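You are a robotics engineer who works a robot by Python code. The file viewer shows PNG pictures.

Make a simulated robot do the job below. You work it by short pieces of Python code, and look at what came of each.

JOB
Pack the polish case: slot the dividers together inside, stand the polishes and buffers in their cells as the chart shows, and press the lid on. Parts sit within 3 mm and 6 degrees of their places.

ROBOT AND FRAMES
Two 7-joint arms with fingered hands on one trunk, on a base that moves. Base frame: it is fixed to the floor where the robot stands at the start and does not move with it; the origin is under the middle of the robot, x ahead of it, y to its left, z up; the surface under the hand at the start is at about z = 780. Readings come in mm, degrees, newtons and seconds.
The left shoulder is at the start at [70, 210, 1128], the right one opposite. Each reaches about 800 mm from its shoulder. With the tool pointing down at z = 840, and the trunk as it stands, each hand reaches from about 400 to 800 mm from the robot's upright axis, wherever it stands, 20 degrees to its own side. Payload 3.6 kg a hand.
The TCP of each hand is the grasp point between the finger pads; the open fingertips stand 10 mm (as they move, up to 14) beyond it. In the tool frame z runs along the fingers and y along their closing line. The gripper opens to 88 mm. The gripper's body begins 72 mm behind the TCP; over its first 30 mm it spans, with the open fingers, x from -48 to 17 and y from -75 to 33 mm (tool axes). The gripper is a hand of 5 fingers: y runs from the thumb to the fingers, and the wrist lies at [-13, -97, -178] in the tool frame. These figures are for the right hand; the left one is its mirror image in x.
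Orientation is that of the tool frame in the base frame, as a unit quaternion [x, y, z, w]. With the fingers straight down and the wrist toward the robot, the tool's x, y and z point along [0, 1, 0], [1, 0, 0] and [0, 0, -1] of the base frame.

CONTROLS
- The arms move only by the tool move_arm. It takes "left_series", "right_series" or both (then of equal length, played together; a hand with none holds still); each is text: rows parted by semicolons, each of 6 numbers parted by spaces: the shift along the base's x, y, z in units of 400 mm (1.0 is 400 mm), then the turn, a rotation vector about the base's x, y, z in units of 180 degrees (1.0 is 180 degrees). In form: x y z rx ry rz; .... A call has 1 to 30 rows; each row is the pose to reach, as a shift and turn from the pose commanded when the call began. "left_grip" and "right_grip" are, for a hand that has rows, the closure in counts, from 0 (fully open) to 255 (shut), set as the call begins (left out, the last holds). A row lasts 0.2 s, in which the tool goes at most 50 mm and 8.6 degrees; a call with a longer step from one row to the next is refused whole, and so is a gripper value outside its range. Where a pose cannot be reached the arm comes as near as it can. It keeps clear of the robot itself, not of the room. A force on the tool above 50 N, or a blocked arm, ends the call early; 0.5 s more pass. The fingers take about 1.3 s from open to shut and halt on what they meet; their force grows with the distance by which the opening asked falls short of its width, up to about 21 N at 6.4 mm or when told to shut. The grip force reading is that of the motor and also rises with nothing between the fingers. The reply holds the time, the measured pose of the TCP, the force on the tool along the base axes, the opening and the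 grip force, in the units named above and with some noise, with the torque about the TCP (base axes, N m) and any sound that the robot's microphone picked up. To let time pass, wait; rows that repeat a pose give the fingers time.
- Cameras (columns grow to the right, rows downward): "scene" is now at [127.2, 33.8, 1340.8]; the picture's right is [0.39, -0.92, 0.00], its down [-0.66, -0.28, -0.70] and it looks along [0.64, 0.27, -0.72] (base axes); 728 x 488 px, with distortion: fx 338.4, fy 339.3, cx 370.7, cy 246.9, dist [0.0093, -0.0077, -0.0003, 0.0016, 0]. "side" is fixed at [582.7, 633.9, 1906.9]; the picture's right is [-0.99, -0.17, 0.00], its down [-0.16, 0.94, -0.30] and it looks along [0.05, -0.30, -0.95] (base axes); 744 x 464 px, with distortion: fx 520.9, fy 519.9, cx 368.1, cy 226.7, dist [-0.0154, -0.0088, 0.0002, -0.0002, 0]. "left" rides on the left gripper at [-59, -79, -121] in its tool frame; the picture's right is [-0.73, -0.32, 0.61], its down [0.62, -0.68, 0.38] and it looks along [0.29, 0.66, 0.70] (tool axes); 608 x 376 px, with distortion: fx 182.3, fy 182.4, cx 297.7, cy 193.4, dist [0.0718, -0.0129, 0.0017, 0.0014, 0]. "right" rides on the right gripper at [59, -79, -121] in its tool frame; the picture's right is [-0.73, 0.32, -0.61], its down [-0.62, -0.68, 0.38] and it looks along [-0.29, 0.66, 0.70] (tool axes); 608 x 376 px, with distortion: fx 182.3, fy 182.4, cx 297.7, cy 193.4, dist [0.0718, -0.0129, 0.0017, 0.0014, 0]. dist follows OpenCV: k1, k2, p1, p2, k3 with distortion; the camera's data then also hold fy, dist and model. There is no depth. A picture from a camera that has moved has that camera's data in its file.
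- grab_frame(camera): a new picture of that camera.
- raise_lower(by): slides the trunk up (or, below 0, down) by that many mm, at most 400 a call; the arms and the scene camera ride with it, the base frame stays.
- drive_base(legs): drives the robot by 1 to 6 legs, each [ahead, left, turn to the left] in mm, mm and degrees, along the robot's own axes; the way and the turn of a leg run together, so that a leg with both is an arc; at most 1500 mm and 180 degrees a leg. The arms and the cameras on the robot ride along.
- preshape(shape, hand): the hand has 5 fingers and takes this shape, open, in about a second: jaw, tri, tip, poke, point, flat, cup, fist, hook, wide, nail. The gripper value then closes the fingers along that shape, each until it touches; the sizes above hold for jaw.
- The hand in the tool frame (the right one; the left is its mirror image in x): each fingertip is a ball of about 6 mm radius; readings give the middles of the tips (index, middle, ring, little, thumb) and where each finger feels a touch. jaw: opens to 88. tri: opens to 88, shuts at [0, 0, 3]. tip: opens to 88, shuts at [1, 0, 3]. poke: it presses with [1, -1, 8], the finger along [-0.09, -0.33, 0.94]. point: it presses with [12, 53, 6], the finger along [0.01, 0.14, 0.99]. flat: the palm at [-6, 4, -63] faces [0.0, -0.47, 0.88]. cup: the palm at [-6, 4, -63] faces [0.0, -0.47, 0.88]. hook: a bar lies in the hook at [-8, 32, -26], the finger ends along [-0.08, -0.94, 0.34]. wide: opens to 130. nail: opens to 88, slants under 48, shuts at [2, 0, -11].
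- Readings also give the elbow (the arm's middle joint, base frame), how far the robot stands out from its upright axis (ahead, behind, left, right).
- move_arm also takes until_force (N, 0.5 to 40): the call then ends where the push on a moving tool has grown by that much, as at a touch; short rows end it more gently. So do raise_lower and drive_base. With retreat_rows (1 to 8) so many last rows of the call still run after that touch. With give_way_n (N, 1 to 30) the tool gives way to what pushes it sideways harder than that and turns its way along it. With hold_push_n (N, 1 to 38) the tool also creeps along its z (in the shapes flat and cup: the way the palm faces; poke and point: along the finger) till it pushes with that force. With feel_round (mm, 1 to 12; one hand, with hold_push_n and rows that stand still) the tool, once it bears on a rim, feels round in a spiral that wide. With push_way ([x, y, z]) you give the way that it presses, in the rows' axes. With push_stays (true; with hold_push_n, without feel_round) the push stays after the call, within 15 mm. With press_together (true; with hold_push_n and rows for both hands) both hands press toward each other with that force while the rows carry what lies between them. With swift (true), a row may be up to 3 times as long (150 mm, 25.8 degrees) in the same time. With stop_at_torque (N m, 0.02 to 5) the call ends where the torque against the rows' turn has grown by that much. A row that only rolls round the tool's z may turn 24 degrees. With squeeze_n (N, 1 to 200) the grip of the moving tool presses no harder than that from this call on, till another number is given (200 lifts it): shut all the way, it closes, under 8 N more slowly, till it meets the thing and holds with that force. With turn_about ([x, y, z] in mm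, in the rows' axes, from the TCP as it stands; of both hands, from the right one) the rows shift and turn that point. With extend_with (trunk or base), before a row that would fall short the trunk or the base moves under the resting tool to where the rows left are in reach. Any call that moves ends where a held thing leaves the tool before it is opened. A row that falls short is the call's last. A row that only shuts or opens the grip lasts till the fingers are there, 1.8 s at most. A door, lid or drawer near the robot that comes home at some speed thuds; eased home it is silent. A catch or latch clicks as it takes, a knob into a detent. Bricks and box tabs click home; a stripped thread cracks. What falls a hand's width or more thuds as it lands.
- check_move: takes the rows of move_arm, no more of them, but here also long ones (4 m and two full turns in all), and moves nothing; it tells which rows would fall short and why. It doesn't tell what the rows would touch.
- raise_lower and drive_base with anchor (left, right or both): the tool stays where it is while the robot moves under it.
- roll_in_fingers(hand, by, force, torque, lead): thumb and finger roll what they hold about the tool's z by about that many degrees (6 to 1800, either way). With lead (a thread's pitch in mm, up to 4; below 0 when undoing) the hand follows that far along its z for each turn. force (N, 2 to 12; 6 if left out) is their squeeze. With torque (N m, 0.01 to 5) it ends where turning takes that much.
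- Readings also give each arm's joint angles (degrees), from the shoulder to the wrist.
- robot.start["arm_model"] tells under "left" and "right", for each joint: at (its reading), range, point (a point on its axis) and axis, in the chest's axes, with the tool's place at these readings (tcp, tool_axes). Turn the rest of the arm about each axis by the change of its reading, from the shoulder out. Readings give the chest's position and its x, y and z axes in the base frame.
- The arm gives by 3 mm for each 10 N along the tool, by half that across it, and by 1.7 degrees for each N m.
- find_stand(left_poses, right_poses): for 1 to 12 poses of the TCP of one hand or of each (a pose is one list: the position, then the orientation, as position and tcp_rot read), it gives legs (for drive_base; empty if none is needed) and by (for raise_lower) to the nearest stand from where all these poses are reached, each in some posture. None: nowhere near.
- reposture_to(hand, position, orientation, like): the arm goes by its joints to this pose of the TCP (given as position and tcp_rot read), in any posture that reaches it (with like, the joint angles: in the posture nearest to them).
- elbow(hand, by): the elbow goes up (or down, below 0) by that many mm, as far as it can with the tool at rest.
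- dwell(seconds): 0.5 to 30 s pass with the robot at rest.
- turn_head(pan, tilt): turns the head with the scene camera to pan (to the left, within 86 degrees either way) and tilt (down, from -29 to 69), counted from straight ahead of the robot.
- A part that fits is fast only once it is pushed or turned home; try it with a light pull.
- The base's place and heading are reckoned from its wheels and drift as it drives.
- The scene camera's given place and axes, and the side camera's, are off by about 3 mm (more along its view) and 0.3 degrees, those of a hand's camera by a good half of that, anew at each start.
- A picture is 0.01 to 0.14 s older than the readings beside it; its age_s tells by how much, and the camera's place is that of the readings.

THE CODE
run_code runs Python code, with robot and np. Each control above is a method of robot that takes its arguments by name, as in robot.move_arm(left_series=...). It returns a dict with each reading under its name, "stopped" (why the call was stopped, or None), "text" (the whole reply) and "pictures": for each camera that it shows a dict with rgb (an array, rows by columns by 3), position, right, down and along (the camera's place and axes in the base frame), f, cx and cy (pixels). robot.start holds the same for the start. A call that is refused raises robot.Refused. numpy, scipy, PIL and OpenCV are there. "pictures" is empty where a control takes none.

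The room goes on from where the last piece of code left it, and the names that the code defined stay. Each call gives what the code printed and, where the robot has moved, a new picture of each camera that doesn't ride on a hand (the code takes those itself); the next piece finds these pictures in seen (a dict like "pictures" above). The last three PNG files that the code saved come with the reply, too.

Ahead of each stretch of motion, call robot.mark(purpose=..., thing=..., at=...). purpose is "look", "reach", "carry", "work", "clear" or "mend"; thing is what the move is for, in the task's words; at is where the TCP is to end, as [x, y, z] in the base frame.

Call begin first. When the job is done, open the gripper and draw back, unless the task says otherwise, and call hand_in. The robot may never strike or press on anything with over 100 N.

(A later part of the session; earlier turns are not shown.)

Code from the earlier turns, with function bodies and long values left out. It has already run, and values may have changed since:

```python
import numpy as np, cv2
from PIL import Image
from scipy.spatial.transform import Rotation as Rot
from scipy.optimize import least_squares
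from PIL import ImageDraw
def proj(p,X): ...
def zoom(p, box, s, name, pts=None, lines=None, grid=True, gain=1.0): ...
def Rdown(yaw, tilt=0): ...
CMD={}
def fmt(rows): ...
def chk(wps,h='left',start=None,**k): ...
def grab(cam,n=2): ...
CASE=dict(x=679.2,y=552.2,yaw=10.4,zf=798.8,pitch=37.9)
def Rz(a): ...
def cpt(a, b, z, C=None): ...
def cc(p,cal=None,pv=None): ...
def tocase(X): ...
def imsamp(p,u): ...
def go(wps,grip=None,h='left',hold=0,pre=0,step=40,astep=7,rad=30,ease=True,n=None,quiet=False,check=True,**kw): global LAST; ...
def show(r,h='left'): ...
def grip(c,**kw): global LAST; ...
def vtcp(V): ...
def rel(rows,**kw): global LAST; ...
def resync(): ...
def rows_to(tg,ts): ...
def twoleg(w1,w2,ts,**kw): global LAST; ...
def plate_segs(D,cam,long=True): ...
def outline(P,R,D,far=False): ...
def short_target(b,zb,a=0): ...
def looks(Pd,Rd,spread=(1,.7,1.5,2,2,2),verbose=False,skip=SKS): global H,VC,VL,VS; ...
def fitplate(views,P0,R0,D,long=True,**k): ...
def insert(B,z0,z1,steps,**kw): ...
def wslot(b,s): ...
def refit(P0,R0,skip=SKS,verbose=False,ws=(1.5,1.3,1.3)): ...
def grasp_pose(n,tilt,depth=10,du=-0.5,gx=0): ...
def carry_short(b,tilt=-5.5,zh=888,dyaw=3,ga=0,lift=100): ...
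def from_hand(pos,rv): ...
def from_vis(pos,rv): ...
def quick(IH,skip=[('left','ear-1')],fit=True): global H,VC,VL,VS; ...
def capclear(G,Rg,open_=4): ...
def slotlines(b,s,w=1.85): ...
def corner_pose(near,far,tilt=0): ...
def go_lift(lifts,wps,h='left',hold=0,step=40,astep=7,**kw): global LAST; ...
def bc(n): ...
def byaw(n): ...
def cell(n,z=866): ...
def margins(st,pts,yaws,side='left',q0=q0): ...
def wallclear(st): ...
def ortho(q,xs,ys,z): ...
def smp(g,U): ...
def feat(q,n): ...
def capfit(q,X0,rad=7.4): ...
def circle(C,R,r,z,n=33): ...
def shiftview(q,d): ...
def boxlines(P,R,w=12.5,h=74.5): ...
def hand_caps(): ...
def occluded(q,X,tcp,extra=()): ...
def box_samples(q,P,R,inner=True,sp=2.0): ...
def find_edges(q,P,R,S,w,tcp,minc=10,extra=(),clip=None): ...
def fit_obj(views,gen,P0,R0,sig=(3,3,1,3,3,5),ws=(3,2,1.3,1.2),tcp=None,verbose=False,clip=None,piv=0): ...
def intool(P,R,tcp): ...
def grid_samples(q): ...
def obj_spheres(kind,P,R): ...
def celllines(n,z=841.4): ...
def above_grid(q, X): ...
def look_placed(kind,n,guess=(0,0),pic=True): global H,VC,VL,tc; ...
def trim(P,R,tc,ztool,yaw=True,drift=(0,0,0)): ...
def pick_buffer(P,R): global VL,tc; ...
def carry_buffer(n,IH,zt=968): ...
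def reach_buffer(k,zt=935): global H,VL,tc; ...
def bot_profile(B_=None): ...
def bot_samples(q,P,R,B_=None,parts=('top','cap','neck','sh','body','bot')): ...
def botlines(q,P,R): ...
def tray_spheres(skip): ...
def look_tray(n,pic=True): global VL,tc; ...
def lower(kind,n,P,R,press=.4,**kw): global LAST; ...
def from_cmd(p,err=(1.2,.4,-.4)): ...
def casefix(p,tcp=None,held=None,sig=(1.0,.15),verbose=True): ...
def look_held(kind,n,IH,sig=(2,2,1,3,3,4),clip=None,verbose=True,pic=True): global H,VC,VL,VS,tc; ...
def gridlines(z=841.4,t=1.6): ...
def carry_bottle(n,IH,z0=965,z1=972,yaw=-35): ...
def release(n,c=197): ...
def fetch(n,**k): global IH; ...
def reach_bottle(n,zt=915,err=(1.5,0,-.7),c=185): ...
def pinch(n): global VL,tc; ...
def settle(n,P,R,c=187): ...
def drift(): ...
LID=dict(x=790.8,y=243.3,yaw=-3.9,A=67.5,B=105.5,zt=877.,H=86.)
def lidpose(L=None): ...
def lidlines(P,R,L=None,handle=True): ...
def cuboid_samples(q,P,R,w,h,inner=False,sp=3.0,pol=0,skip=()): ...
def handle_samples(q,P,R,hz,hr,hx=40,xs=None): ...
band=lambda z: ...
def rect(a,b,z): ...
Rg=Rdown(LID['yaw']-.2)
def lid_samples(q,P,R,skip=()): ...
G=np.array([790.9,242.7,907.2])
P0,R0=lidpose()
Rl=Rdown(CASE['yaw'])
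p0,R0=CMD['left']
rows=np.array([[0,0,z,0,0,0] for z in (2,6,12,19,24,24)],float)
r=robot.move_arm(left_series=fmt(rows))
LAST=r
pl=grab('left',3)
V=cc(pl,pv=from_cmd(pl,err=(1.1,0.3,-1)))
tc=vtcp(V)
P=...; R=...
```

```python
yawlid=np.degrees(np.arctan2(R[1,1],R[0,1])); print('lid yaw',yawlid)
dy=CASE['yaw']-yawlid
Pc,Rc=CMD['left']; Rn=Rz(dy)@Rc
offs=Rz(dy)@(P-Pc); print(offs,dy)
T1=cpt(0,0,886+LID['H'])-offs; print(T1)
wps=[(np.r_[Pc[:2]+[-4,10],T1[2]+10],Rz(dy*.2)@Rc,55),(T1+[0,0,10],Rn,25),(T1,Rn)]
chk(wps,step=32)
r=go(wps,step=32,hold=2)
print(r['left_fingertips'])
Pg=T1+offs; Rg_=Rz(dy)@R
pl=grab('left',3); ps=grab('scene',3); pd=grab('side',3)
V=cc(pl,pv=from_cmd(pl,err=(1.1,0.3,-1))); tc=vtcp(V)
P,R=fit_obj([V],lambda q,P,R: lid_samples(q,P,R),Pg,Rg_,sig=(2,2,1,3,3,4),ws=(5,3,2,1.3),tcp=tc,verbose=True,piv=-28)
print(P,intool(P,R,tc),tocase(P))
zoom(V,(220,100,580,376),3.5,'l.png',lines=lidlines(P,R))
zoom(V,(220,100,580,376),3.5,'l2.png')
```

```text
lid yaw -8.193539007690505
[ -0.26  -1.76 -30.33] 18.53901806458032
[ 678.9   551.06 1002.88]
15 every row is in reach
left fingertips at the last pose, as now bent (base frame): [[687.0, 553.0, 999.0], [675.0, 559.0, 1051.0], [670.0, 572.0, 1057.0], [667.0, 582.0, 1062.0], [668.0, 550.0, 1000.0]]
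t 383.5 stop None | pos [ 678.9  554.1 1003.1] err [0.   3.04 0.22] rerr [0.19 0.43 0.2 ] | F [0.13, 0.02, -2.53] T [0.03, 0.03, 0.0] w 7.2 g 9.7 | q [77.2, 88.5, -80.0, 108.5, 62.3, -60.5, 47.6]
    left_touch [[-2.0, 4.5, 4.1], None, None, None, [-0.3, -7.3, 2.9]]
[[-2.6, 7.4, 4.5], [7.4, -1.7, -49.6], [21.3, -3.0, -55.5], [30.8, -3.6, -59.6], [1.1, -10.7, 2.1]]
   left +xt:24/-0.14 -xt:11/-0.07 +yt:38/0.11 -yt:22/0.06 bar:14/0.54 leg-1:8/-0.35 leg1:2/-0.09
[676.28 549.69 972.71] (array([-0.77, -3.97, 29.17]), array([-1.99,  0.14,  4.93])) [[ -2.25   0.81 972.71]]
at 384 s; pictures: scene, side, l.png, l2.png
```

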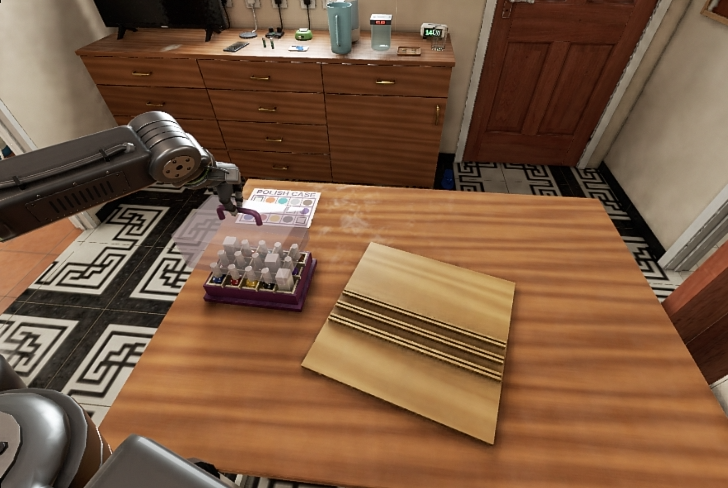

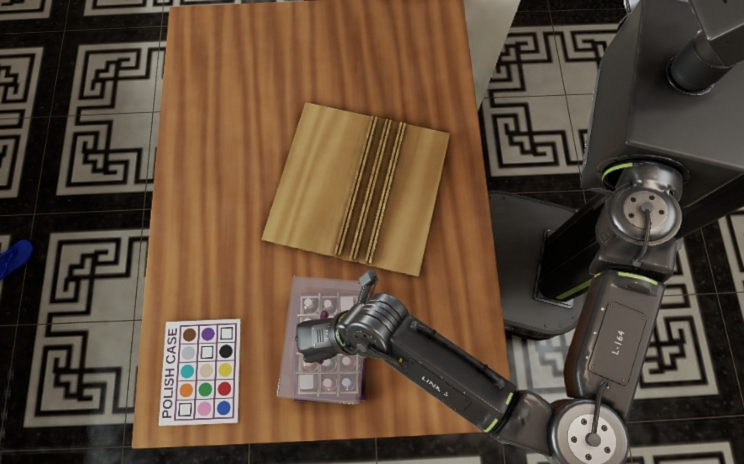

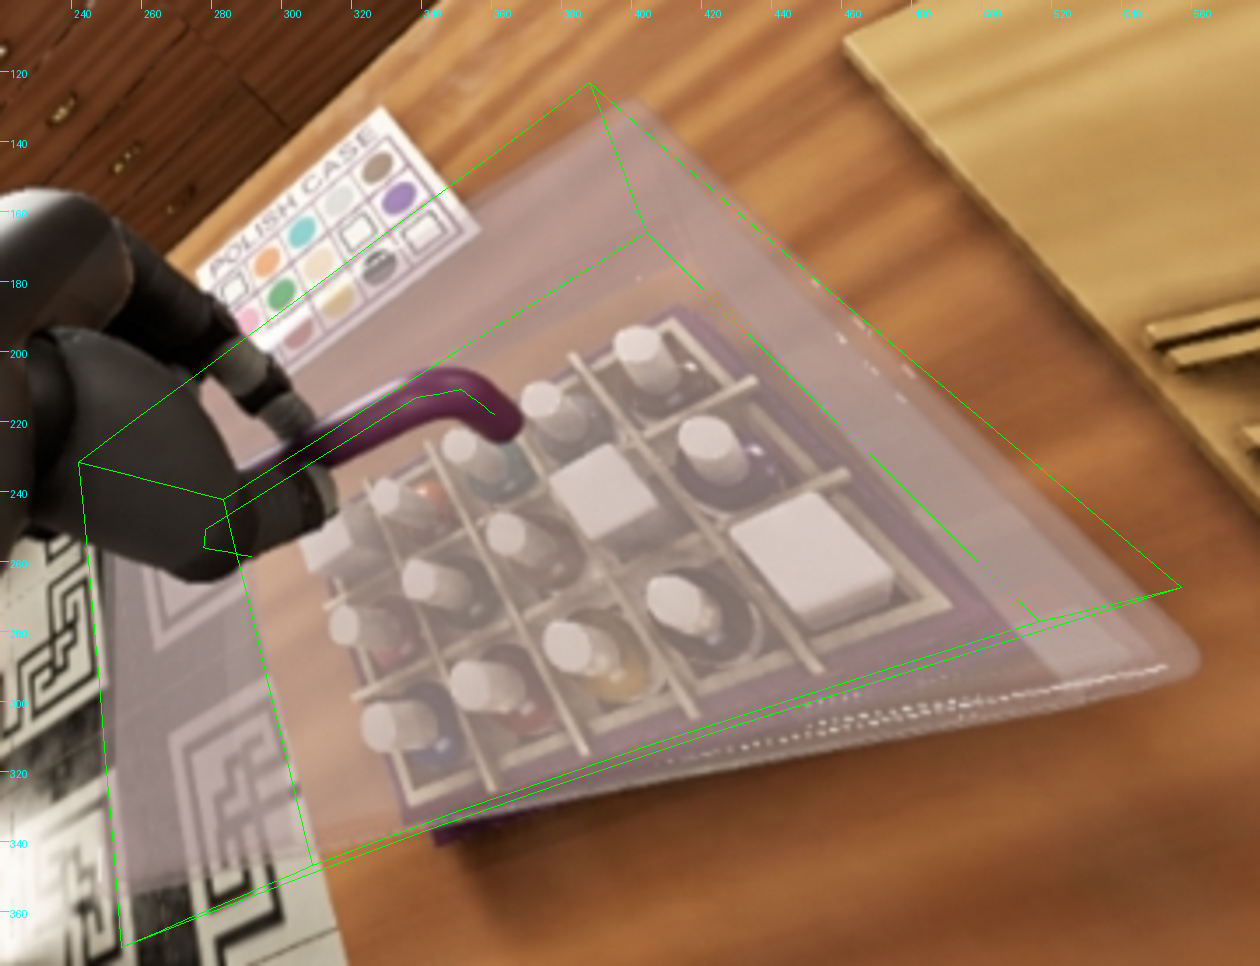

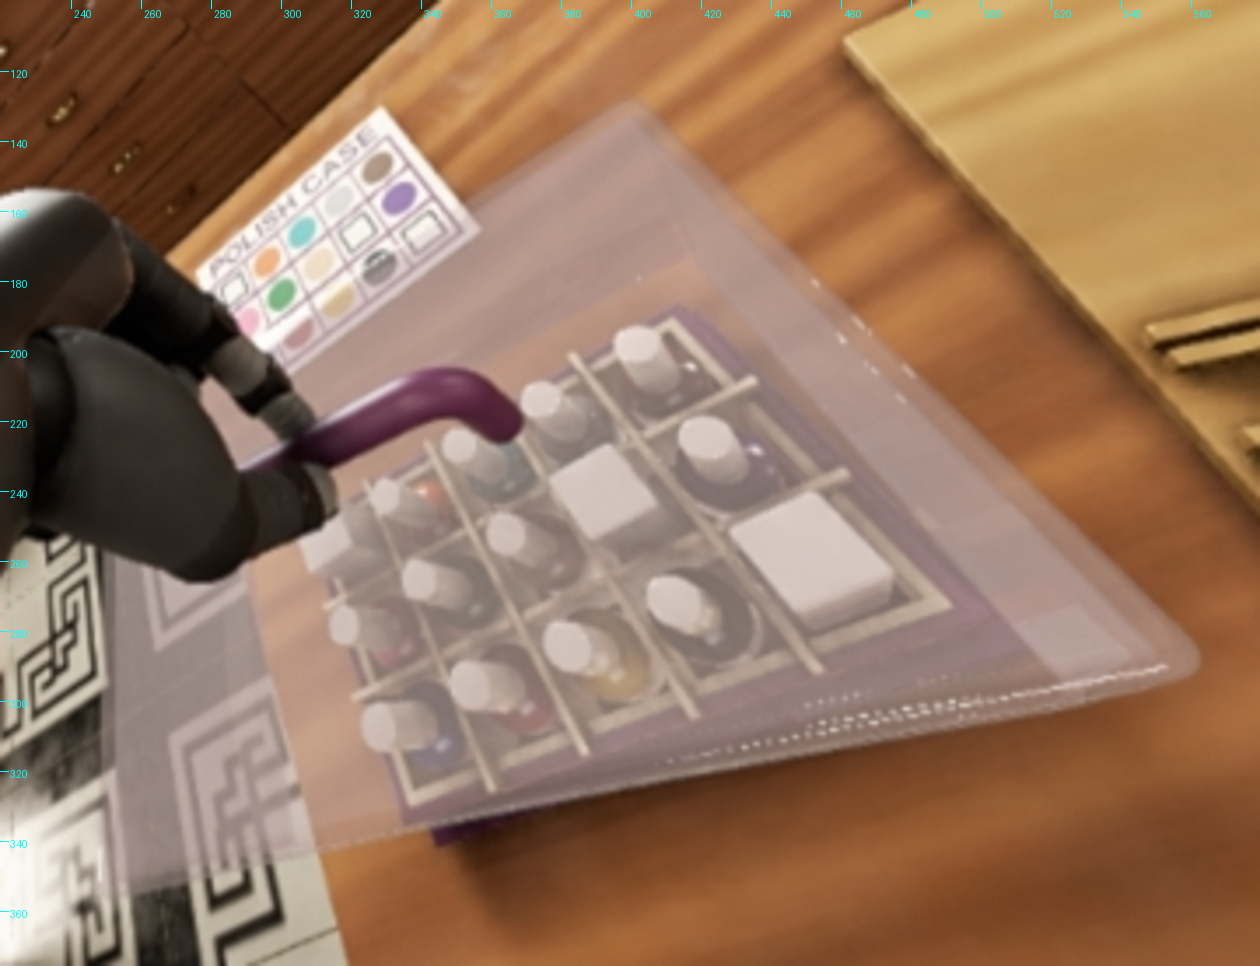

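```python
pl2=grab('left',1)
print('clock',pl.get('clock'),pl2.get('clock'),[k for k in pl2 if k!='rgb'])
V2=cc(pl2,pv=from_cmd(pl2,err=(1.1,0.3,-1)))
def lidfit(Vs,P0,R0,tc,sig=(2,2,1.5,3,3,4),ws=(5,3,2,1.3),verbose=True):
    return fit_obj(Vs,lambda q,P,R: lid_samples(q,P,R),P0,R0,sig=sig,ws=ws,tcp=tc,verbose=verbose,piv=-28)
for VV in (V,V2):
    P,R=lidfit([VV],Pg,Rz(-8)@Rg_,tc); P,R=lidfit([VV],P,R,tc,ws=(2,1.3))
    print(P,intool(P,R,tc),tocase(P),np.degrees(Rot.from_matrix(Rl.T@R).as_rotvec()))
zoom(V2,(220,100,580,376),3.5,'l.png',lines=lidlines(P,R))
```

```text
clock None None ['position', 'right', 'down', 'along', 'f', 'cx', 'cy', 'fy', 'dist', 'model', 'age_s', 'spread', 'cam', 'stand', 'cmd', 'tcp']
   left +xt:20/-0.04 -xt:12/0.33 +yt:37/-0.09 -yt:41/0.04 bar:13/-0.01 leg-1:8/-0.05
   left +xt:19/-0.04 -xt:13/0.03 +yt:37/-0.00 -yt:41/0.02 bar:13/-0.01 leg-1:8/-0.02
[676.77 548.54 972.  ] (array([-2.02, -3.79, 29.88]), array([-0.02, -0.16, 10.85])) [[ -1.98  -0.41 972.  ]] [0.07 0.01 6.71]
   left +xt:21/-0.06 -xt:11/0.45 +yt:39/-0.06 -yt:43/-0.00 bar:13/0.02 leg-1:8/-0.05
   left +xt:19/-0.05 -xt:10/0.35 +yt:38/0.01 -yt:41/0.04 bar:13/0.01 leg-1:8/-0.05
[676.75 548.6  971.96] (array([-1.96, -3.8 , 29.92]), array([-0.  , -0.16, 10.81])) [[ -1.99  -0.35 971.96]] [0.09 0.   6.66]
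at 384 s; pictures: l.png
```

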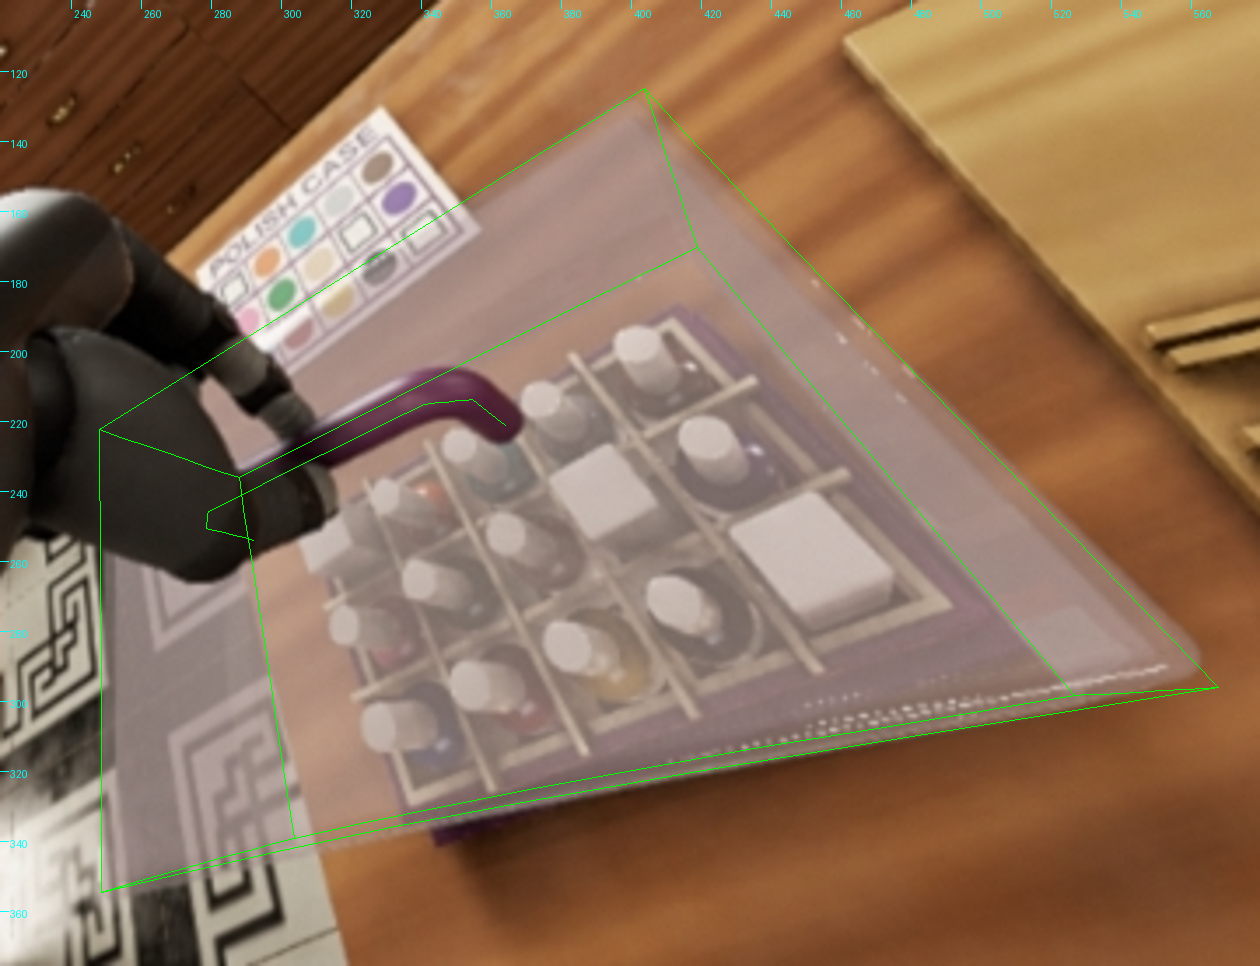

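```python
Vs=casefix(ps,tcp=tc); Vd=casefix(pd,tcp=tc)
Vs0=cc(ps); Vd0=cc(pd)
zoom(Vs0,(160,180,330,320),7,'s.png',lines=lidlines(P,R)+gridlines())
zoom(Vd0,(260,260,390,420),7,'d.png',lines=lidlines(P,R))
zoom(Vs0,(160,180,330,320),7,'s2.png')
```

```text
scene rim 52 grid 0 pv [ 0.02  0.01 -0.    0.08  0.05 -0.11] from prior [ 0.02  0.01 -0.    0.08  0.05 -0.11] mad 0.09
side rim 11 grid 0 pv [-0.01 -0.01  0.   -0.02  0.01  0.02] from prior [-0.01 -0.01  0.   -0.02  0.01  0.02] mad 0.09
at 384 s; pictures: s.png, d.png, s2.png
```

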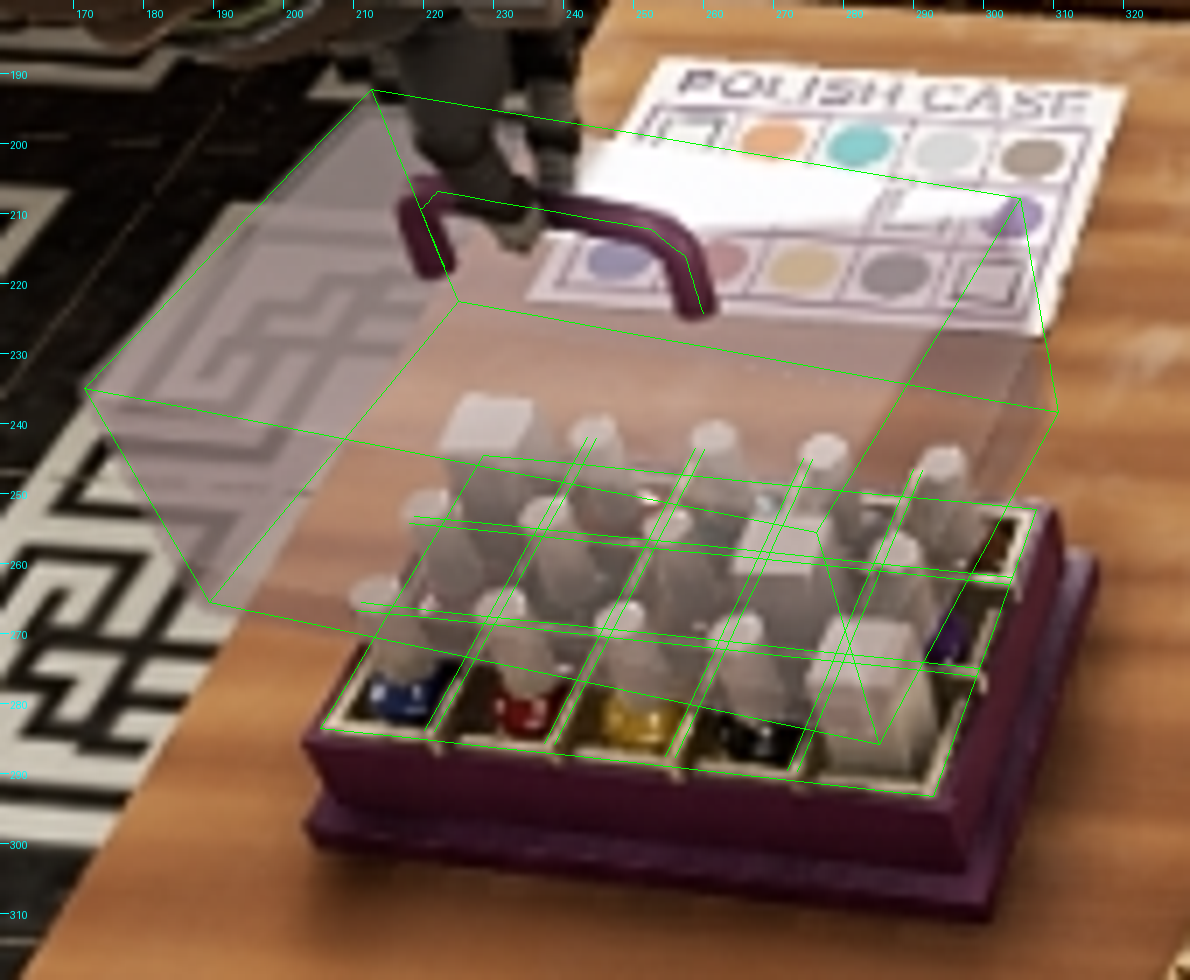

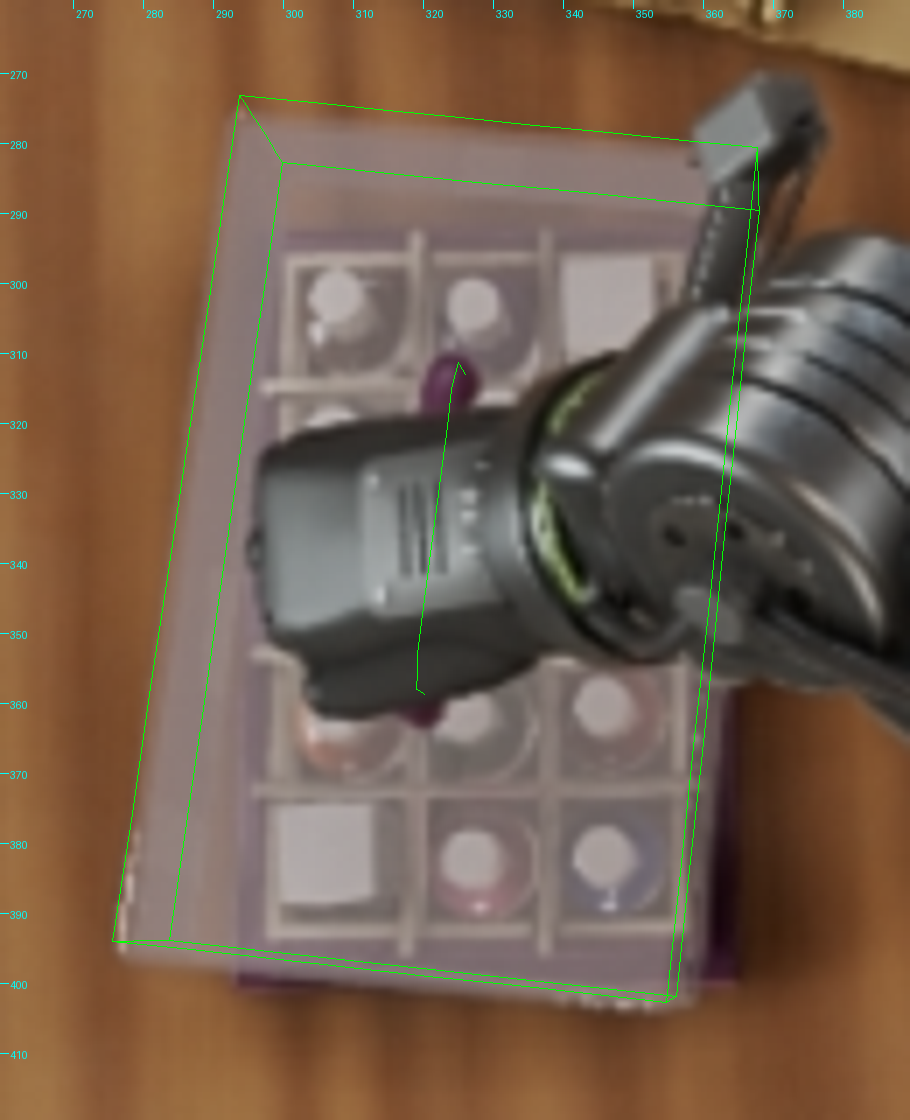

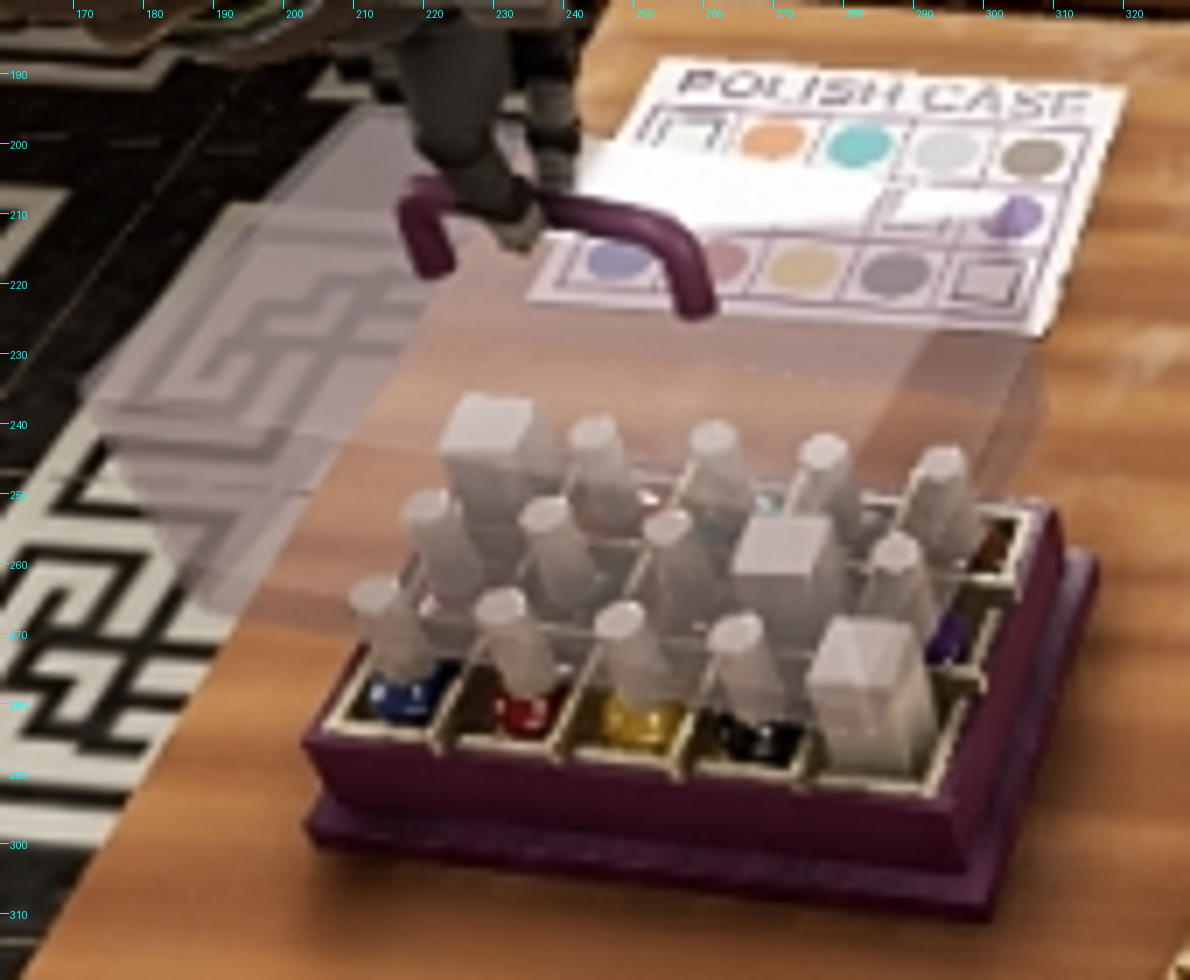

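```python
VL=casefix(pl,sig=(2.5,.3))
print(vtcp(VL)[0]-CMD['left'][0], np.degrees(Rot.from_matrix(vtcp(VL)[1]@CMD['left'][1].T).as_rotvec()))
zoom(VL,(290,170,520,350),6,'l.png',lines=gridlines())
zoom(V,(290,170,520,350),6,'l2.png',lines=gridlines())
```

```text
left rim 34 grid 53 pv [-1.24  0.19  0.04 -0.02  0.01 -0.01] from prior [-0.57  1.35  0.06  0.18  0.13 -0.07] mad 0.1
[ 0.45  2.05 -0.24] [0.33 0.24 0.08]
at 384 s; pictures: l.png, l2.png
```

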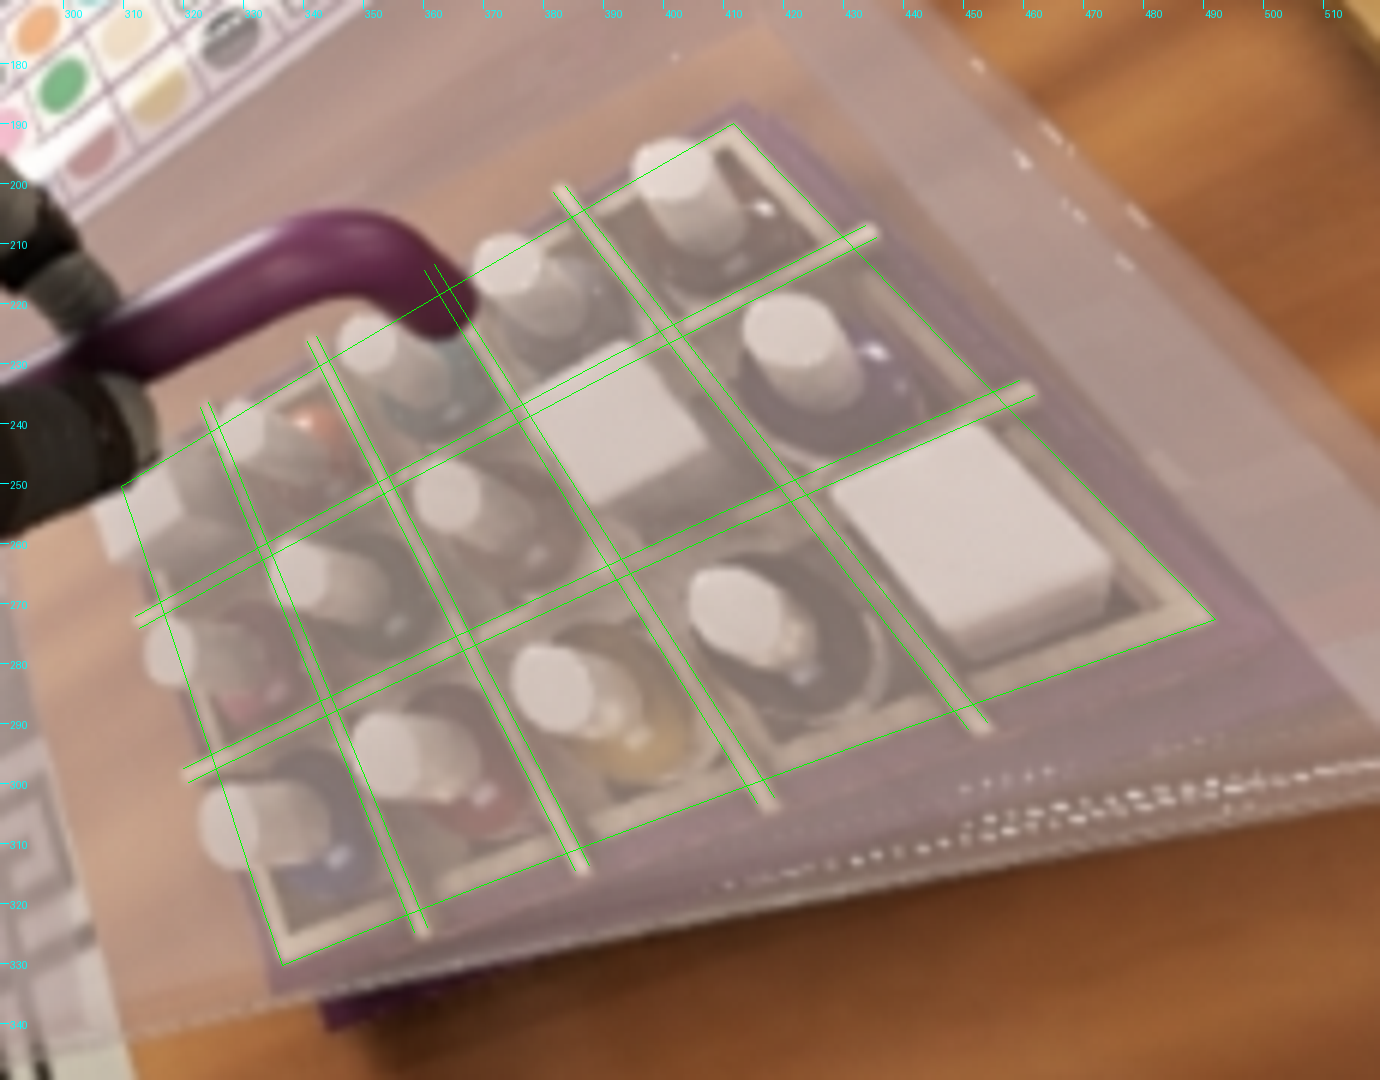

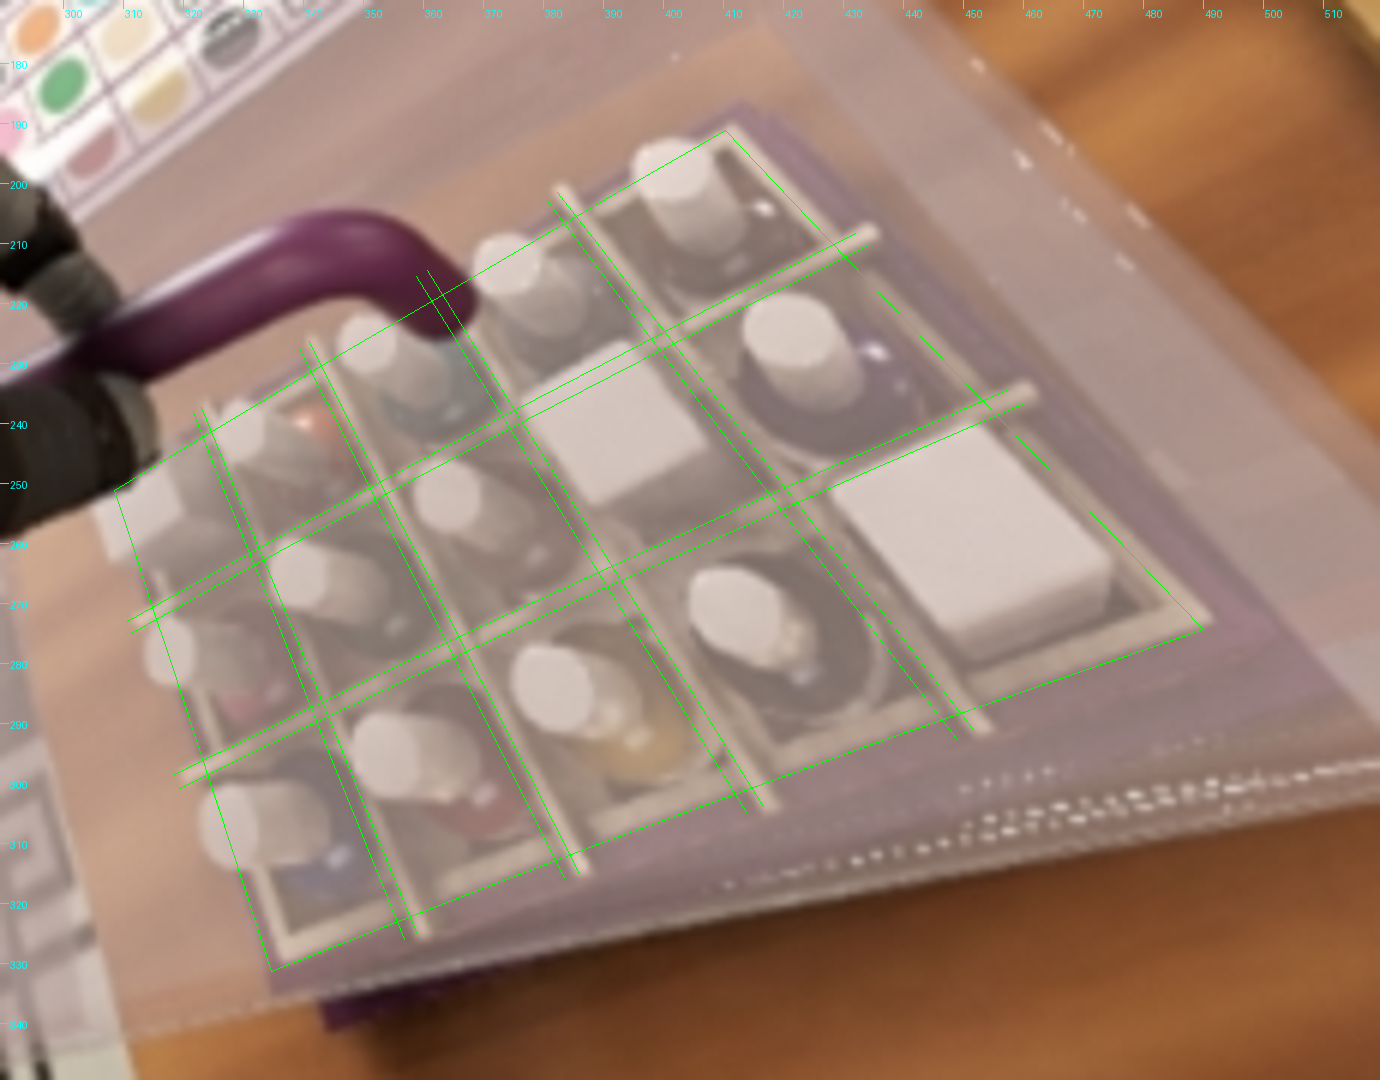

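```python
LD=dict(A=68.0,B=106.2,H=86.5,t=2.5,r=2.0)
def lid_edges(q,P,R,D):
    """list of (name, fun(D,s)->point, tangent, outward normal hint, halfLen, kind)"""
    c=R.T@(q['position']-P); E=[]
    ex,ey,ez=np.eye(3)
    sides={'+x':(ex,'B',ey,'A'),'-x':(-ex,'B',ey,'A'),'+y':(ey,'A',ex,'B'),'-y':(-ey,'A',ex,'B')}
    vis={k:(c@n>D[w]) for k,(n,w,t,l) in sides.items()}
    for k,(n,w,t,l) in sides.items():
        if not vis[k]:
            # top silhouette with a rounded edge
            d=c-n*D[w]; d=d-t*(d@t); m=np.cross(t,d); m/=np.linalg.norm(m); m*=np.sign(m@(n-ez))
            E.append((k+'t',lambda D,s,n=n,w=w,t=t,m=m:(n*(D[w]-D['r'])+ez*D['r']+m*D['r'])+np.outer(s,t),t,m,D[l]-9))
            if c@n<D[w]-D['t']-8:
                E.append((k+'i',lambda D,s,n=n,w=w,t=t:(n*(D[w]-D['t'])+ez*D['H'])+np.outer(s,t),t,ez,D[l]-9))
        else:
            E.append((k+'b',lambda D,s,n=n,w=w,t=t:(n*D[w]+ez*D['H'])+np.outer(s,t),t,ez+.3*n,D[l]-9))
    for kx in('+x','-x'):
        for ky in('+y','-y'):
            if vis[kx]!=vis[ky]:
                nx,ny=sides[kx][0],sides[ky][0]; d=c-nx*D['B']-ny*D['A']; d[2]=0; m=np.cross(ez,d); m/=np.linalg.norm(m); m*=np.sign(m@(nx+ny))
                E.append((kx+ky,lambda D,s,nx=nx,ny=ny,m=m:(nx*(D['B']-D['r'])+ny*(D['A']-D['r'])+m*D['r']+ez*D['H']/2)+np.outer(s,ez),ez,m,D['H']/2-8))
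    return E
def lid_obs(q,P,R,D,w,tcp,skip=(),minc=7):
    out=[]
    for nm,fn,t,m,L in lid_edges(q,P,R,D):
        if (q['cam'],nm) in skip: continue
        ue=proj(q,P+fn(D,np.array([-L,L]))@R.T); n=int(np.clip(np.linalg.norm(ue[1]-ue[0])/2.5,3,70)); ss=np.linspace(-L,L,n)
        X=P+fn(D,ss)@R.T; u=proj(q,X); d=proj(q,X+R@t*.1)-u; d/=np.linalg.norm(d,axis=1,keepdims=True)
        nn=np.c_[-d[:,1],d[:,0]]; nn*=np.sign(np.sum((proj(q,X+R@m*.1)-u)*nn,1))[:,None]
        hh,ww=q['rgb'].shape[:2]; ok=(u[:,0]>5)&(u[:,0]<ww-6)&(u[:,1]>5)&(u[:,1]<hh-6)&~occluded(q,X,tcp)
        s=np.arange(-w-.5,w+.51,.1); I=sum(imsamp(q,u[:,None]+s[None,:,None]*nn[:,None]+k*d[:,None]) for k in(-1.4,-.7,0,.7,1.4))/5
        G=I[:,:-10]-I[:,10:]; s=s[5:-5]; g=G[...,2]
        if nm[-1]=='i': g=np.where(np.abs(G).max(2)<22,g,0)
        k=(g*np.exp(-(s/(1.8*w))**2)).argmax(1); keep=[]
        for i in np.where(ok)[0]:
            j=k[i]
            while 0<j<len(s)-1 and (g[i,j+1]>g[i,j] or g[i,j-1]>g[i,j]): j+=1 if g[i,j+1]>g[i,j] else -1
            if 0<j<len(s)-1 and g[i,j]>(minc if nm[-1]!='i' else 3.5): keep.append((ss[i],u[i]+s[j]*nn[i],nn[i]))
        if len(keep)>=3: out.append((nm,fn,np.array([a[0] for a in keep]),np.array([a[1] for a in keep]),np.array([a[2] for a in keep])))
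    return out
def lidfit2(sets,D0,free=(),ws=(3,2,1.3,1.2),sig=(4,4,3,3,3,4),skip=(),verbose=True,sigD=1.5):
    """sets: list of (views,P0,R0,tcp)"""
    n=len(sets); x=np.zeros(6*n+len(free)); sig=np.array(sig,float); pv=np.array([0,0,-28.])
    def unpack(x):
        D=dict(D0)
        for i,k in enumerate(free): D[k]=D0[k]+x[6*n+i]
        out=[]
        for i,(vs,P0,R0,tcp) in enumerate(sets):
            v=x[6*i:6*i+6]; Rn=R0@Rot.from_rotvec(np.radians(v[3:])).as_matrix(); out.append((P0+R0@(v[:3]+pv)-Rn@pv,Rn))
        return out,D
    for w in ws:
        ps_,D=unpack(x); OB=[]
        for i,(vs,_,_,tcp) in enumerate(sets):
            for q in vs: OB+=[(i,q)+o for o in lid_obs(q,*ps_[i],D,w if q['cam']=='left' else min(w,2),tcp,skip)]
        def res(x):
            ps_,D=unpack(x); return [np.sum((proj(q,ps_[i][0]+fn(D,ss)@ps_[i][1].T)-U)*N,1) for i,q,nm,fn,ss,U,N in OB]
        def f(x):
            e=np.concatenate(res(x))/.3; return np.r_[np.sign(e)*np.sqrt(np.log1p(e**2))*.6,x[:6*n]/np.tile(sig,n),x[6*n:]/sigD]
        x=least_squares(f,x).x
    if verbose:
        last=None
        for (i,q,nm,fn,ss,U,N),e in zip(OB,res(x)):
            if (i,q['cam'])!=last: print('\n ',i,q['cam'],end=' '); last=(i,q['cam'])
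            print('%s:%d/%.2f(%.2f)'%(nm,len(e),np.median(e),np.median(np.abs(e-np.median(e)))),end=' ')
        print()
    global LOB; LOB=OB
    return unpack(x)
def lidshow(q,P,R,D,box,s,name,i=0):
    L=[[P+R@fn(D,np.array([a]))[0] for a in(-l-6,l+6)] for nm,fn,t,m,l in lid_edges(q,P,R,D)]
    zoom(q,box,s,name,lines=L); im=Image.open(name); d=ImageDraw.Draw(im)
    for ii,qq,nm,fn,ss,U,N in LOB:
        if qq is q:
            for u,v in U: X,Y=(u-box[0]+.5)*s,(v-box[1]+.5)*s; d.ellipse([X-1.5,Y-1.5,X+1.5,Y+1.5],fill=(255,0,0))
    im.save(name)
def lidreport(P,R,D):
    Pb=P+R[:,2]*D['H']; print('top',tocase(P)[0],'bottom',tocase(Pb)[0],'rot (about b, about a, about down)',np.degrees(Rot.from_matrix(Rl.T@R).as_rotvec()))
tc=vtcp(VL)
(pp,),D=lidfit2([([VL,Vs,Vd],P+[0,2.5,0],R,tc)],LD,free=('A','B','H','t','r'))
P,R=pp; print(D); lidreport(P,R,D); print(intool(P,R,tc))
lidshow(VL,P,R,D,(220,100,580,376),3.7,'l.png'); lidshow(Vs,P,R,D,(160,180,330,320),7,'s.png'); lidshow(Vd,P,R,D,(260,260,390,420),6,'d.png')
```

```text
0 left +xt:10/-0.36(0.15) +xi:12/-0.10(0.35) -xt:70/0.12(0.40) -xi:57/-0.00(0.10) +yt:28/0.10(0.19) +yi:4/-0.47(0.25) -yb:69/0.00(0.10) +x-y:9/0.02(0.09) -x-y:10/-0.03(0.24) 
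  0 scene +xt:16/0.05(0.05) +xi:9/-0.70(0.30) -xb:8/-0.54(0.10) +yt:22/-0.15(0.35) +yi:23/0.09(0.19) -yb:27/0.11(0.20) +x-y:4/0.30(0.05) 
  0 side +xt:27/-0.11(0.10) +xi:21/-0.00(0.10) -xt:24/0.01(0.10) -xi:23/0.10(0.10) +yt:44/0.01(0.10) +yi:32/0.08(0.20) -yb:23/-0.20(0.30) +x-y:3/-0.01(0.20) 
{'A': np.float64(69.06506693945032), 'B': np.float64(106.71680805295648), 'H': np.float64(86.58187470889001), 't': np.float64(2.8457425191270525), 'r': np.float64(3.1403610811860245)}
top [ -1.45   2.19 973.25] bottom [ -5.25   1.95 886.75] rot (about b, about a, about down) [ 2.5  -0.28  5.73]
(array([-1.42, -2.85, 29.4 ]), array([ 2.33, -0.56,  9.82]))
at 384 s; pictures: l.png, s.png, d.png
```

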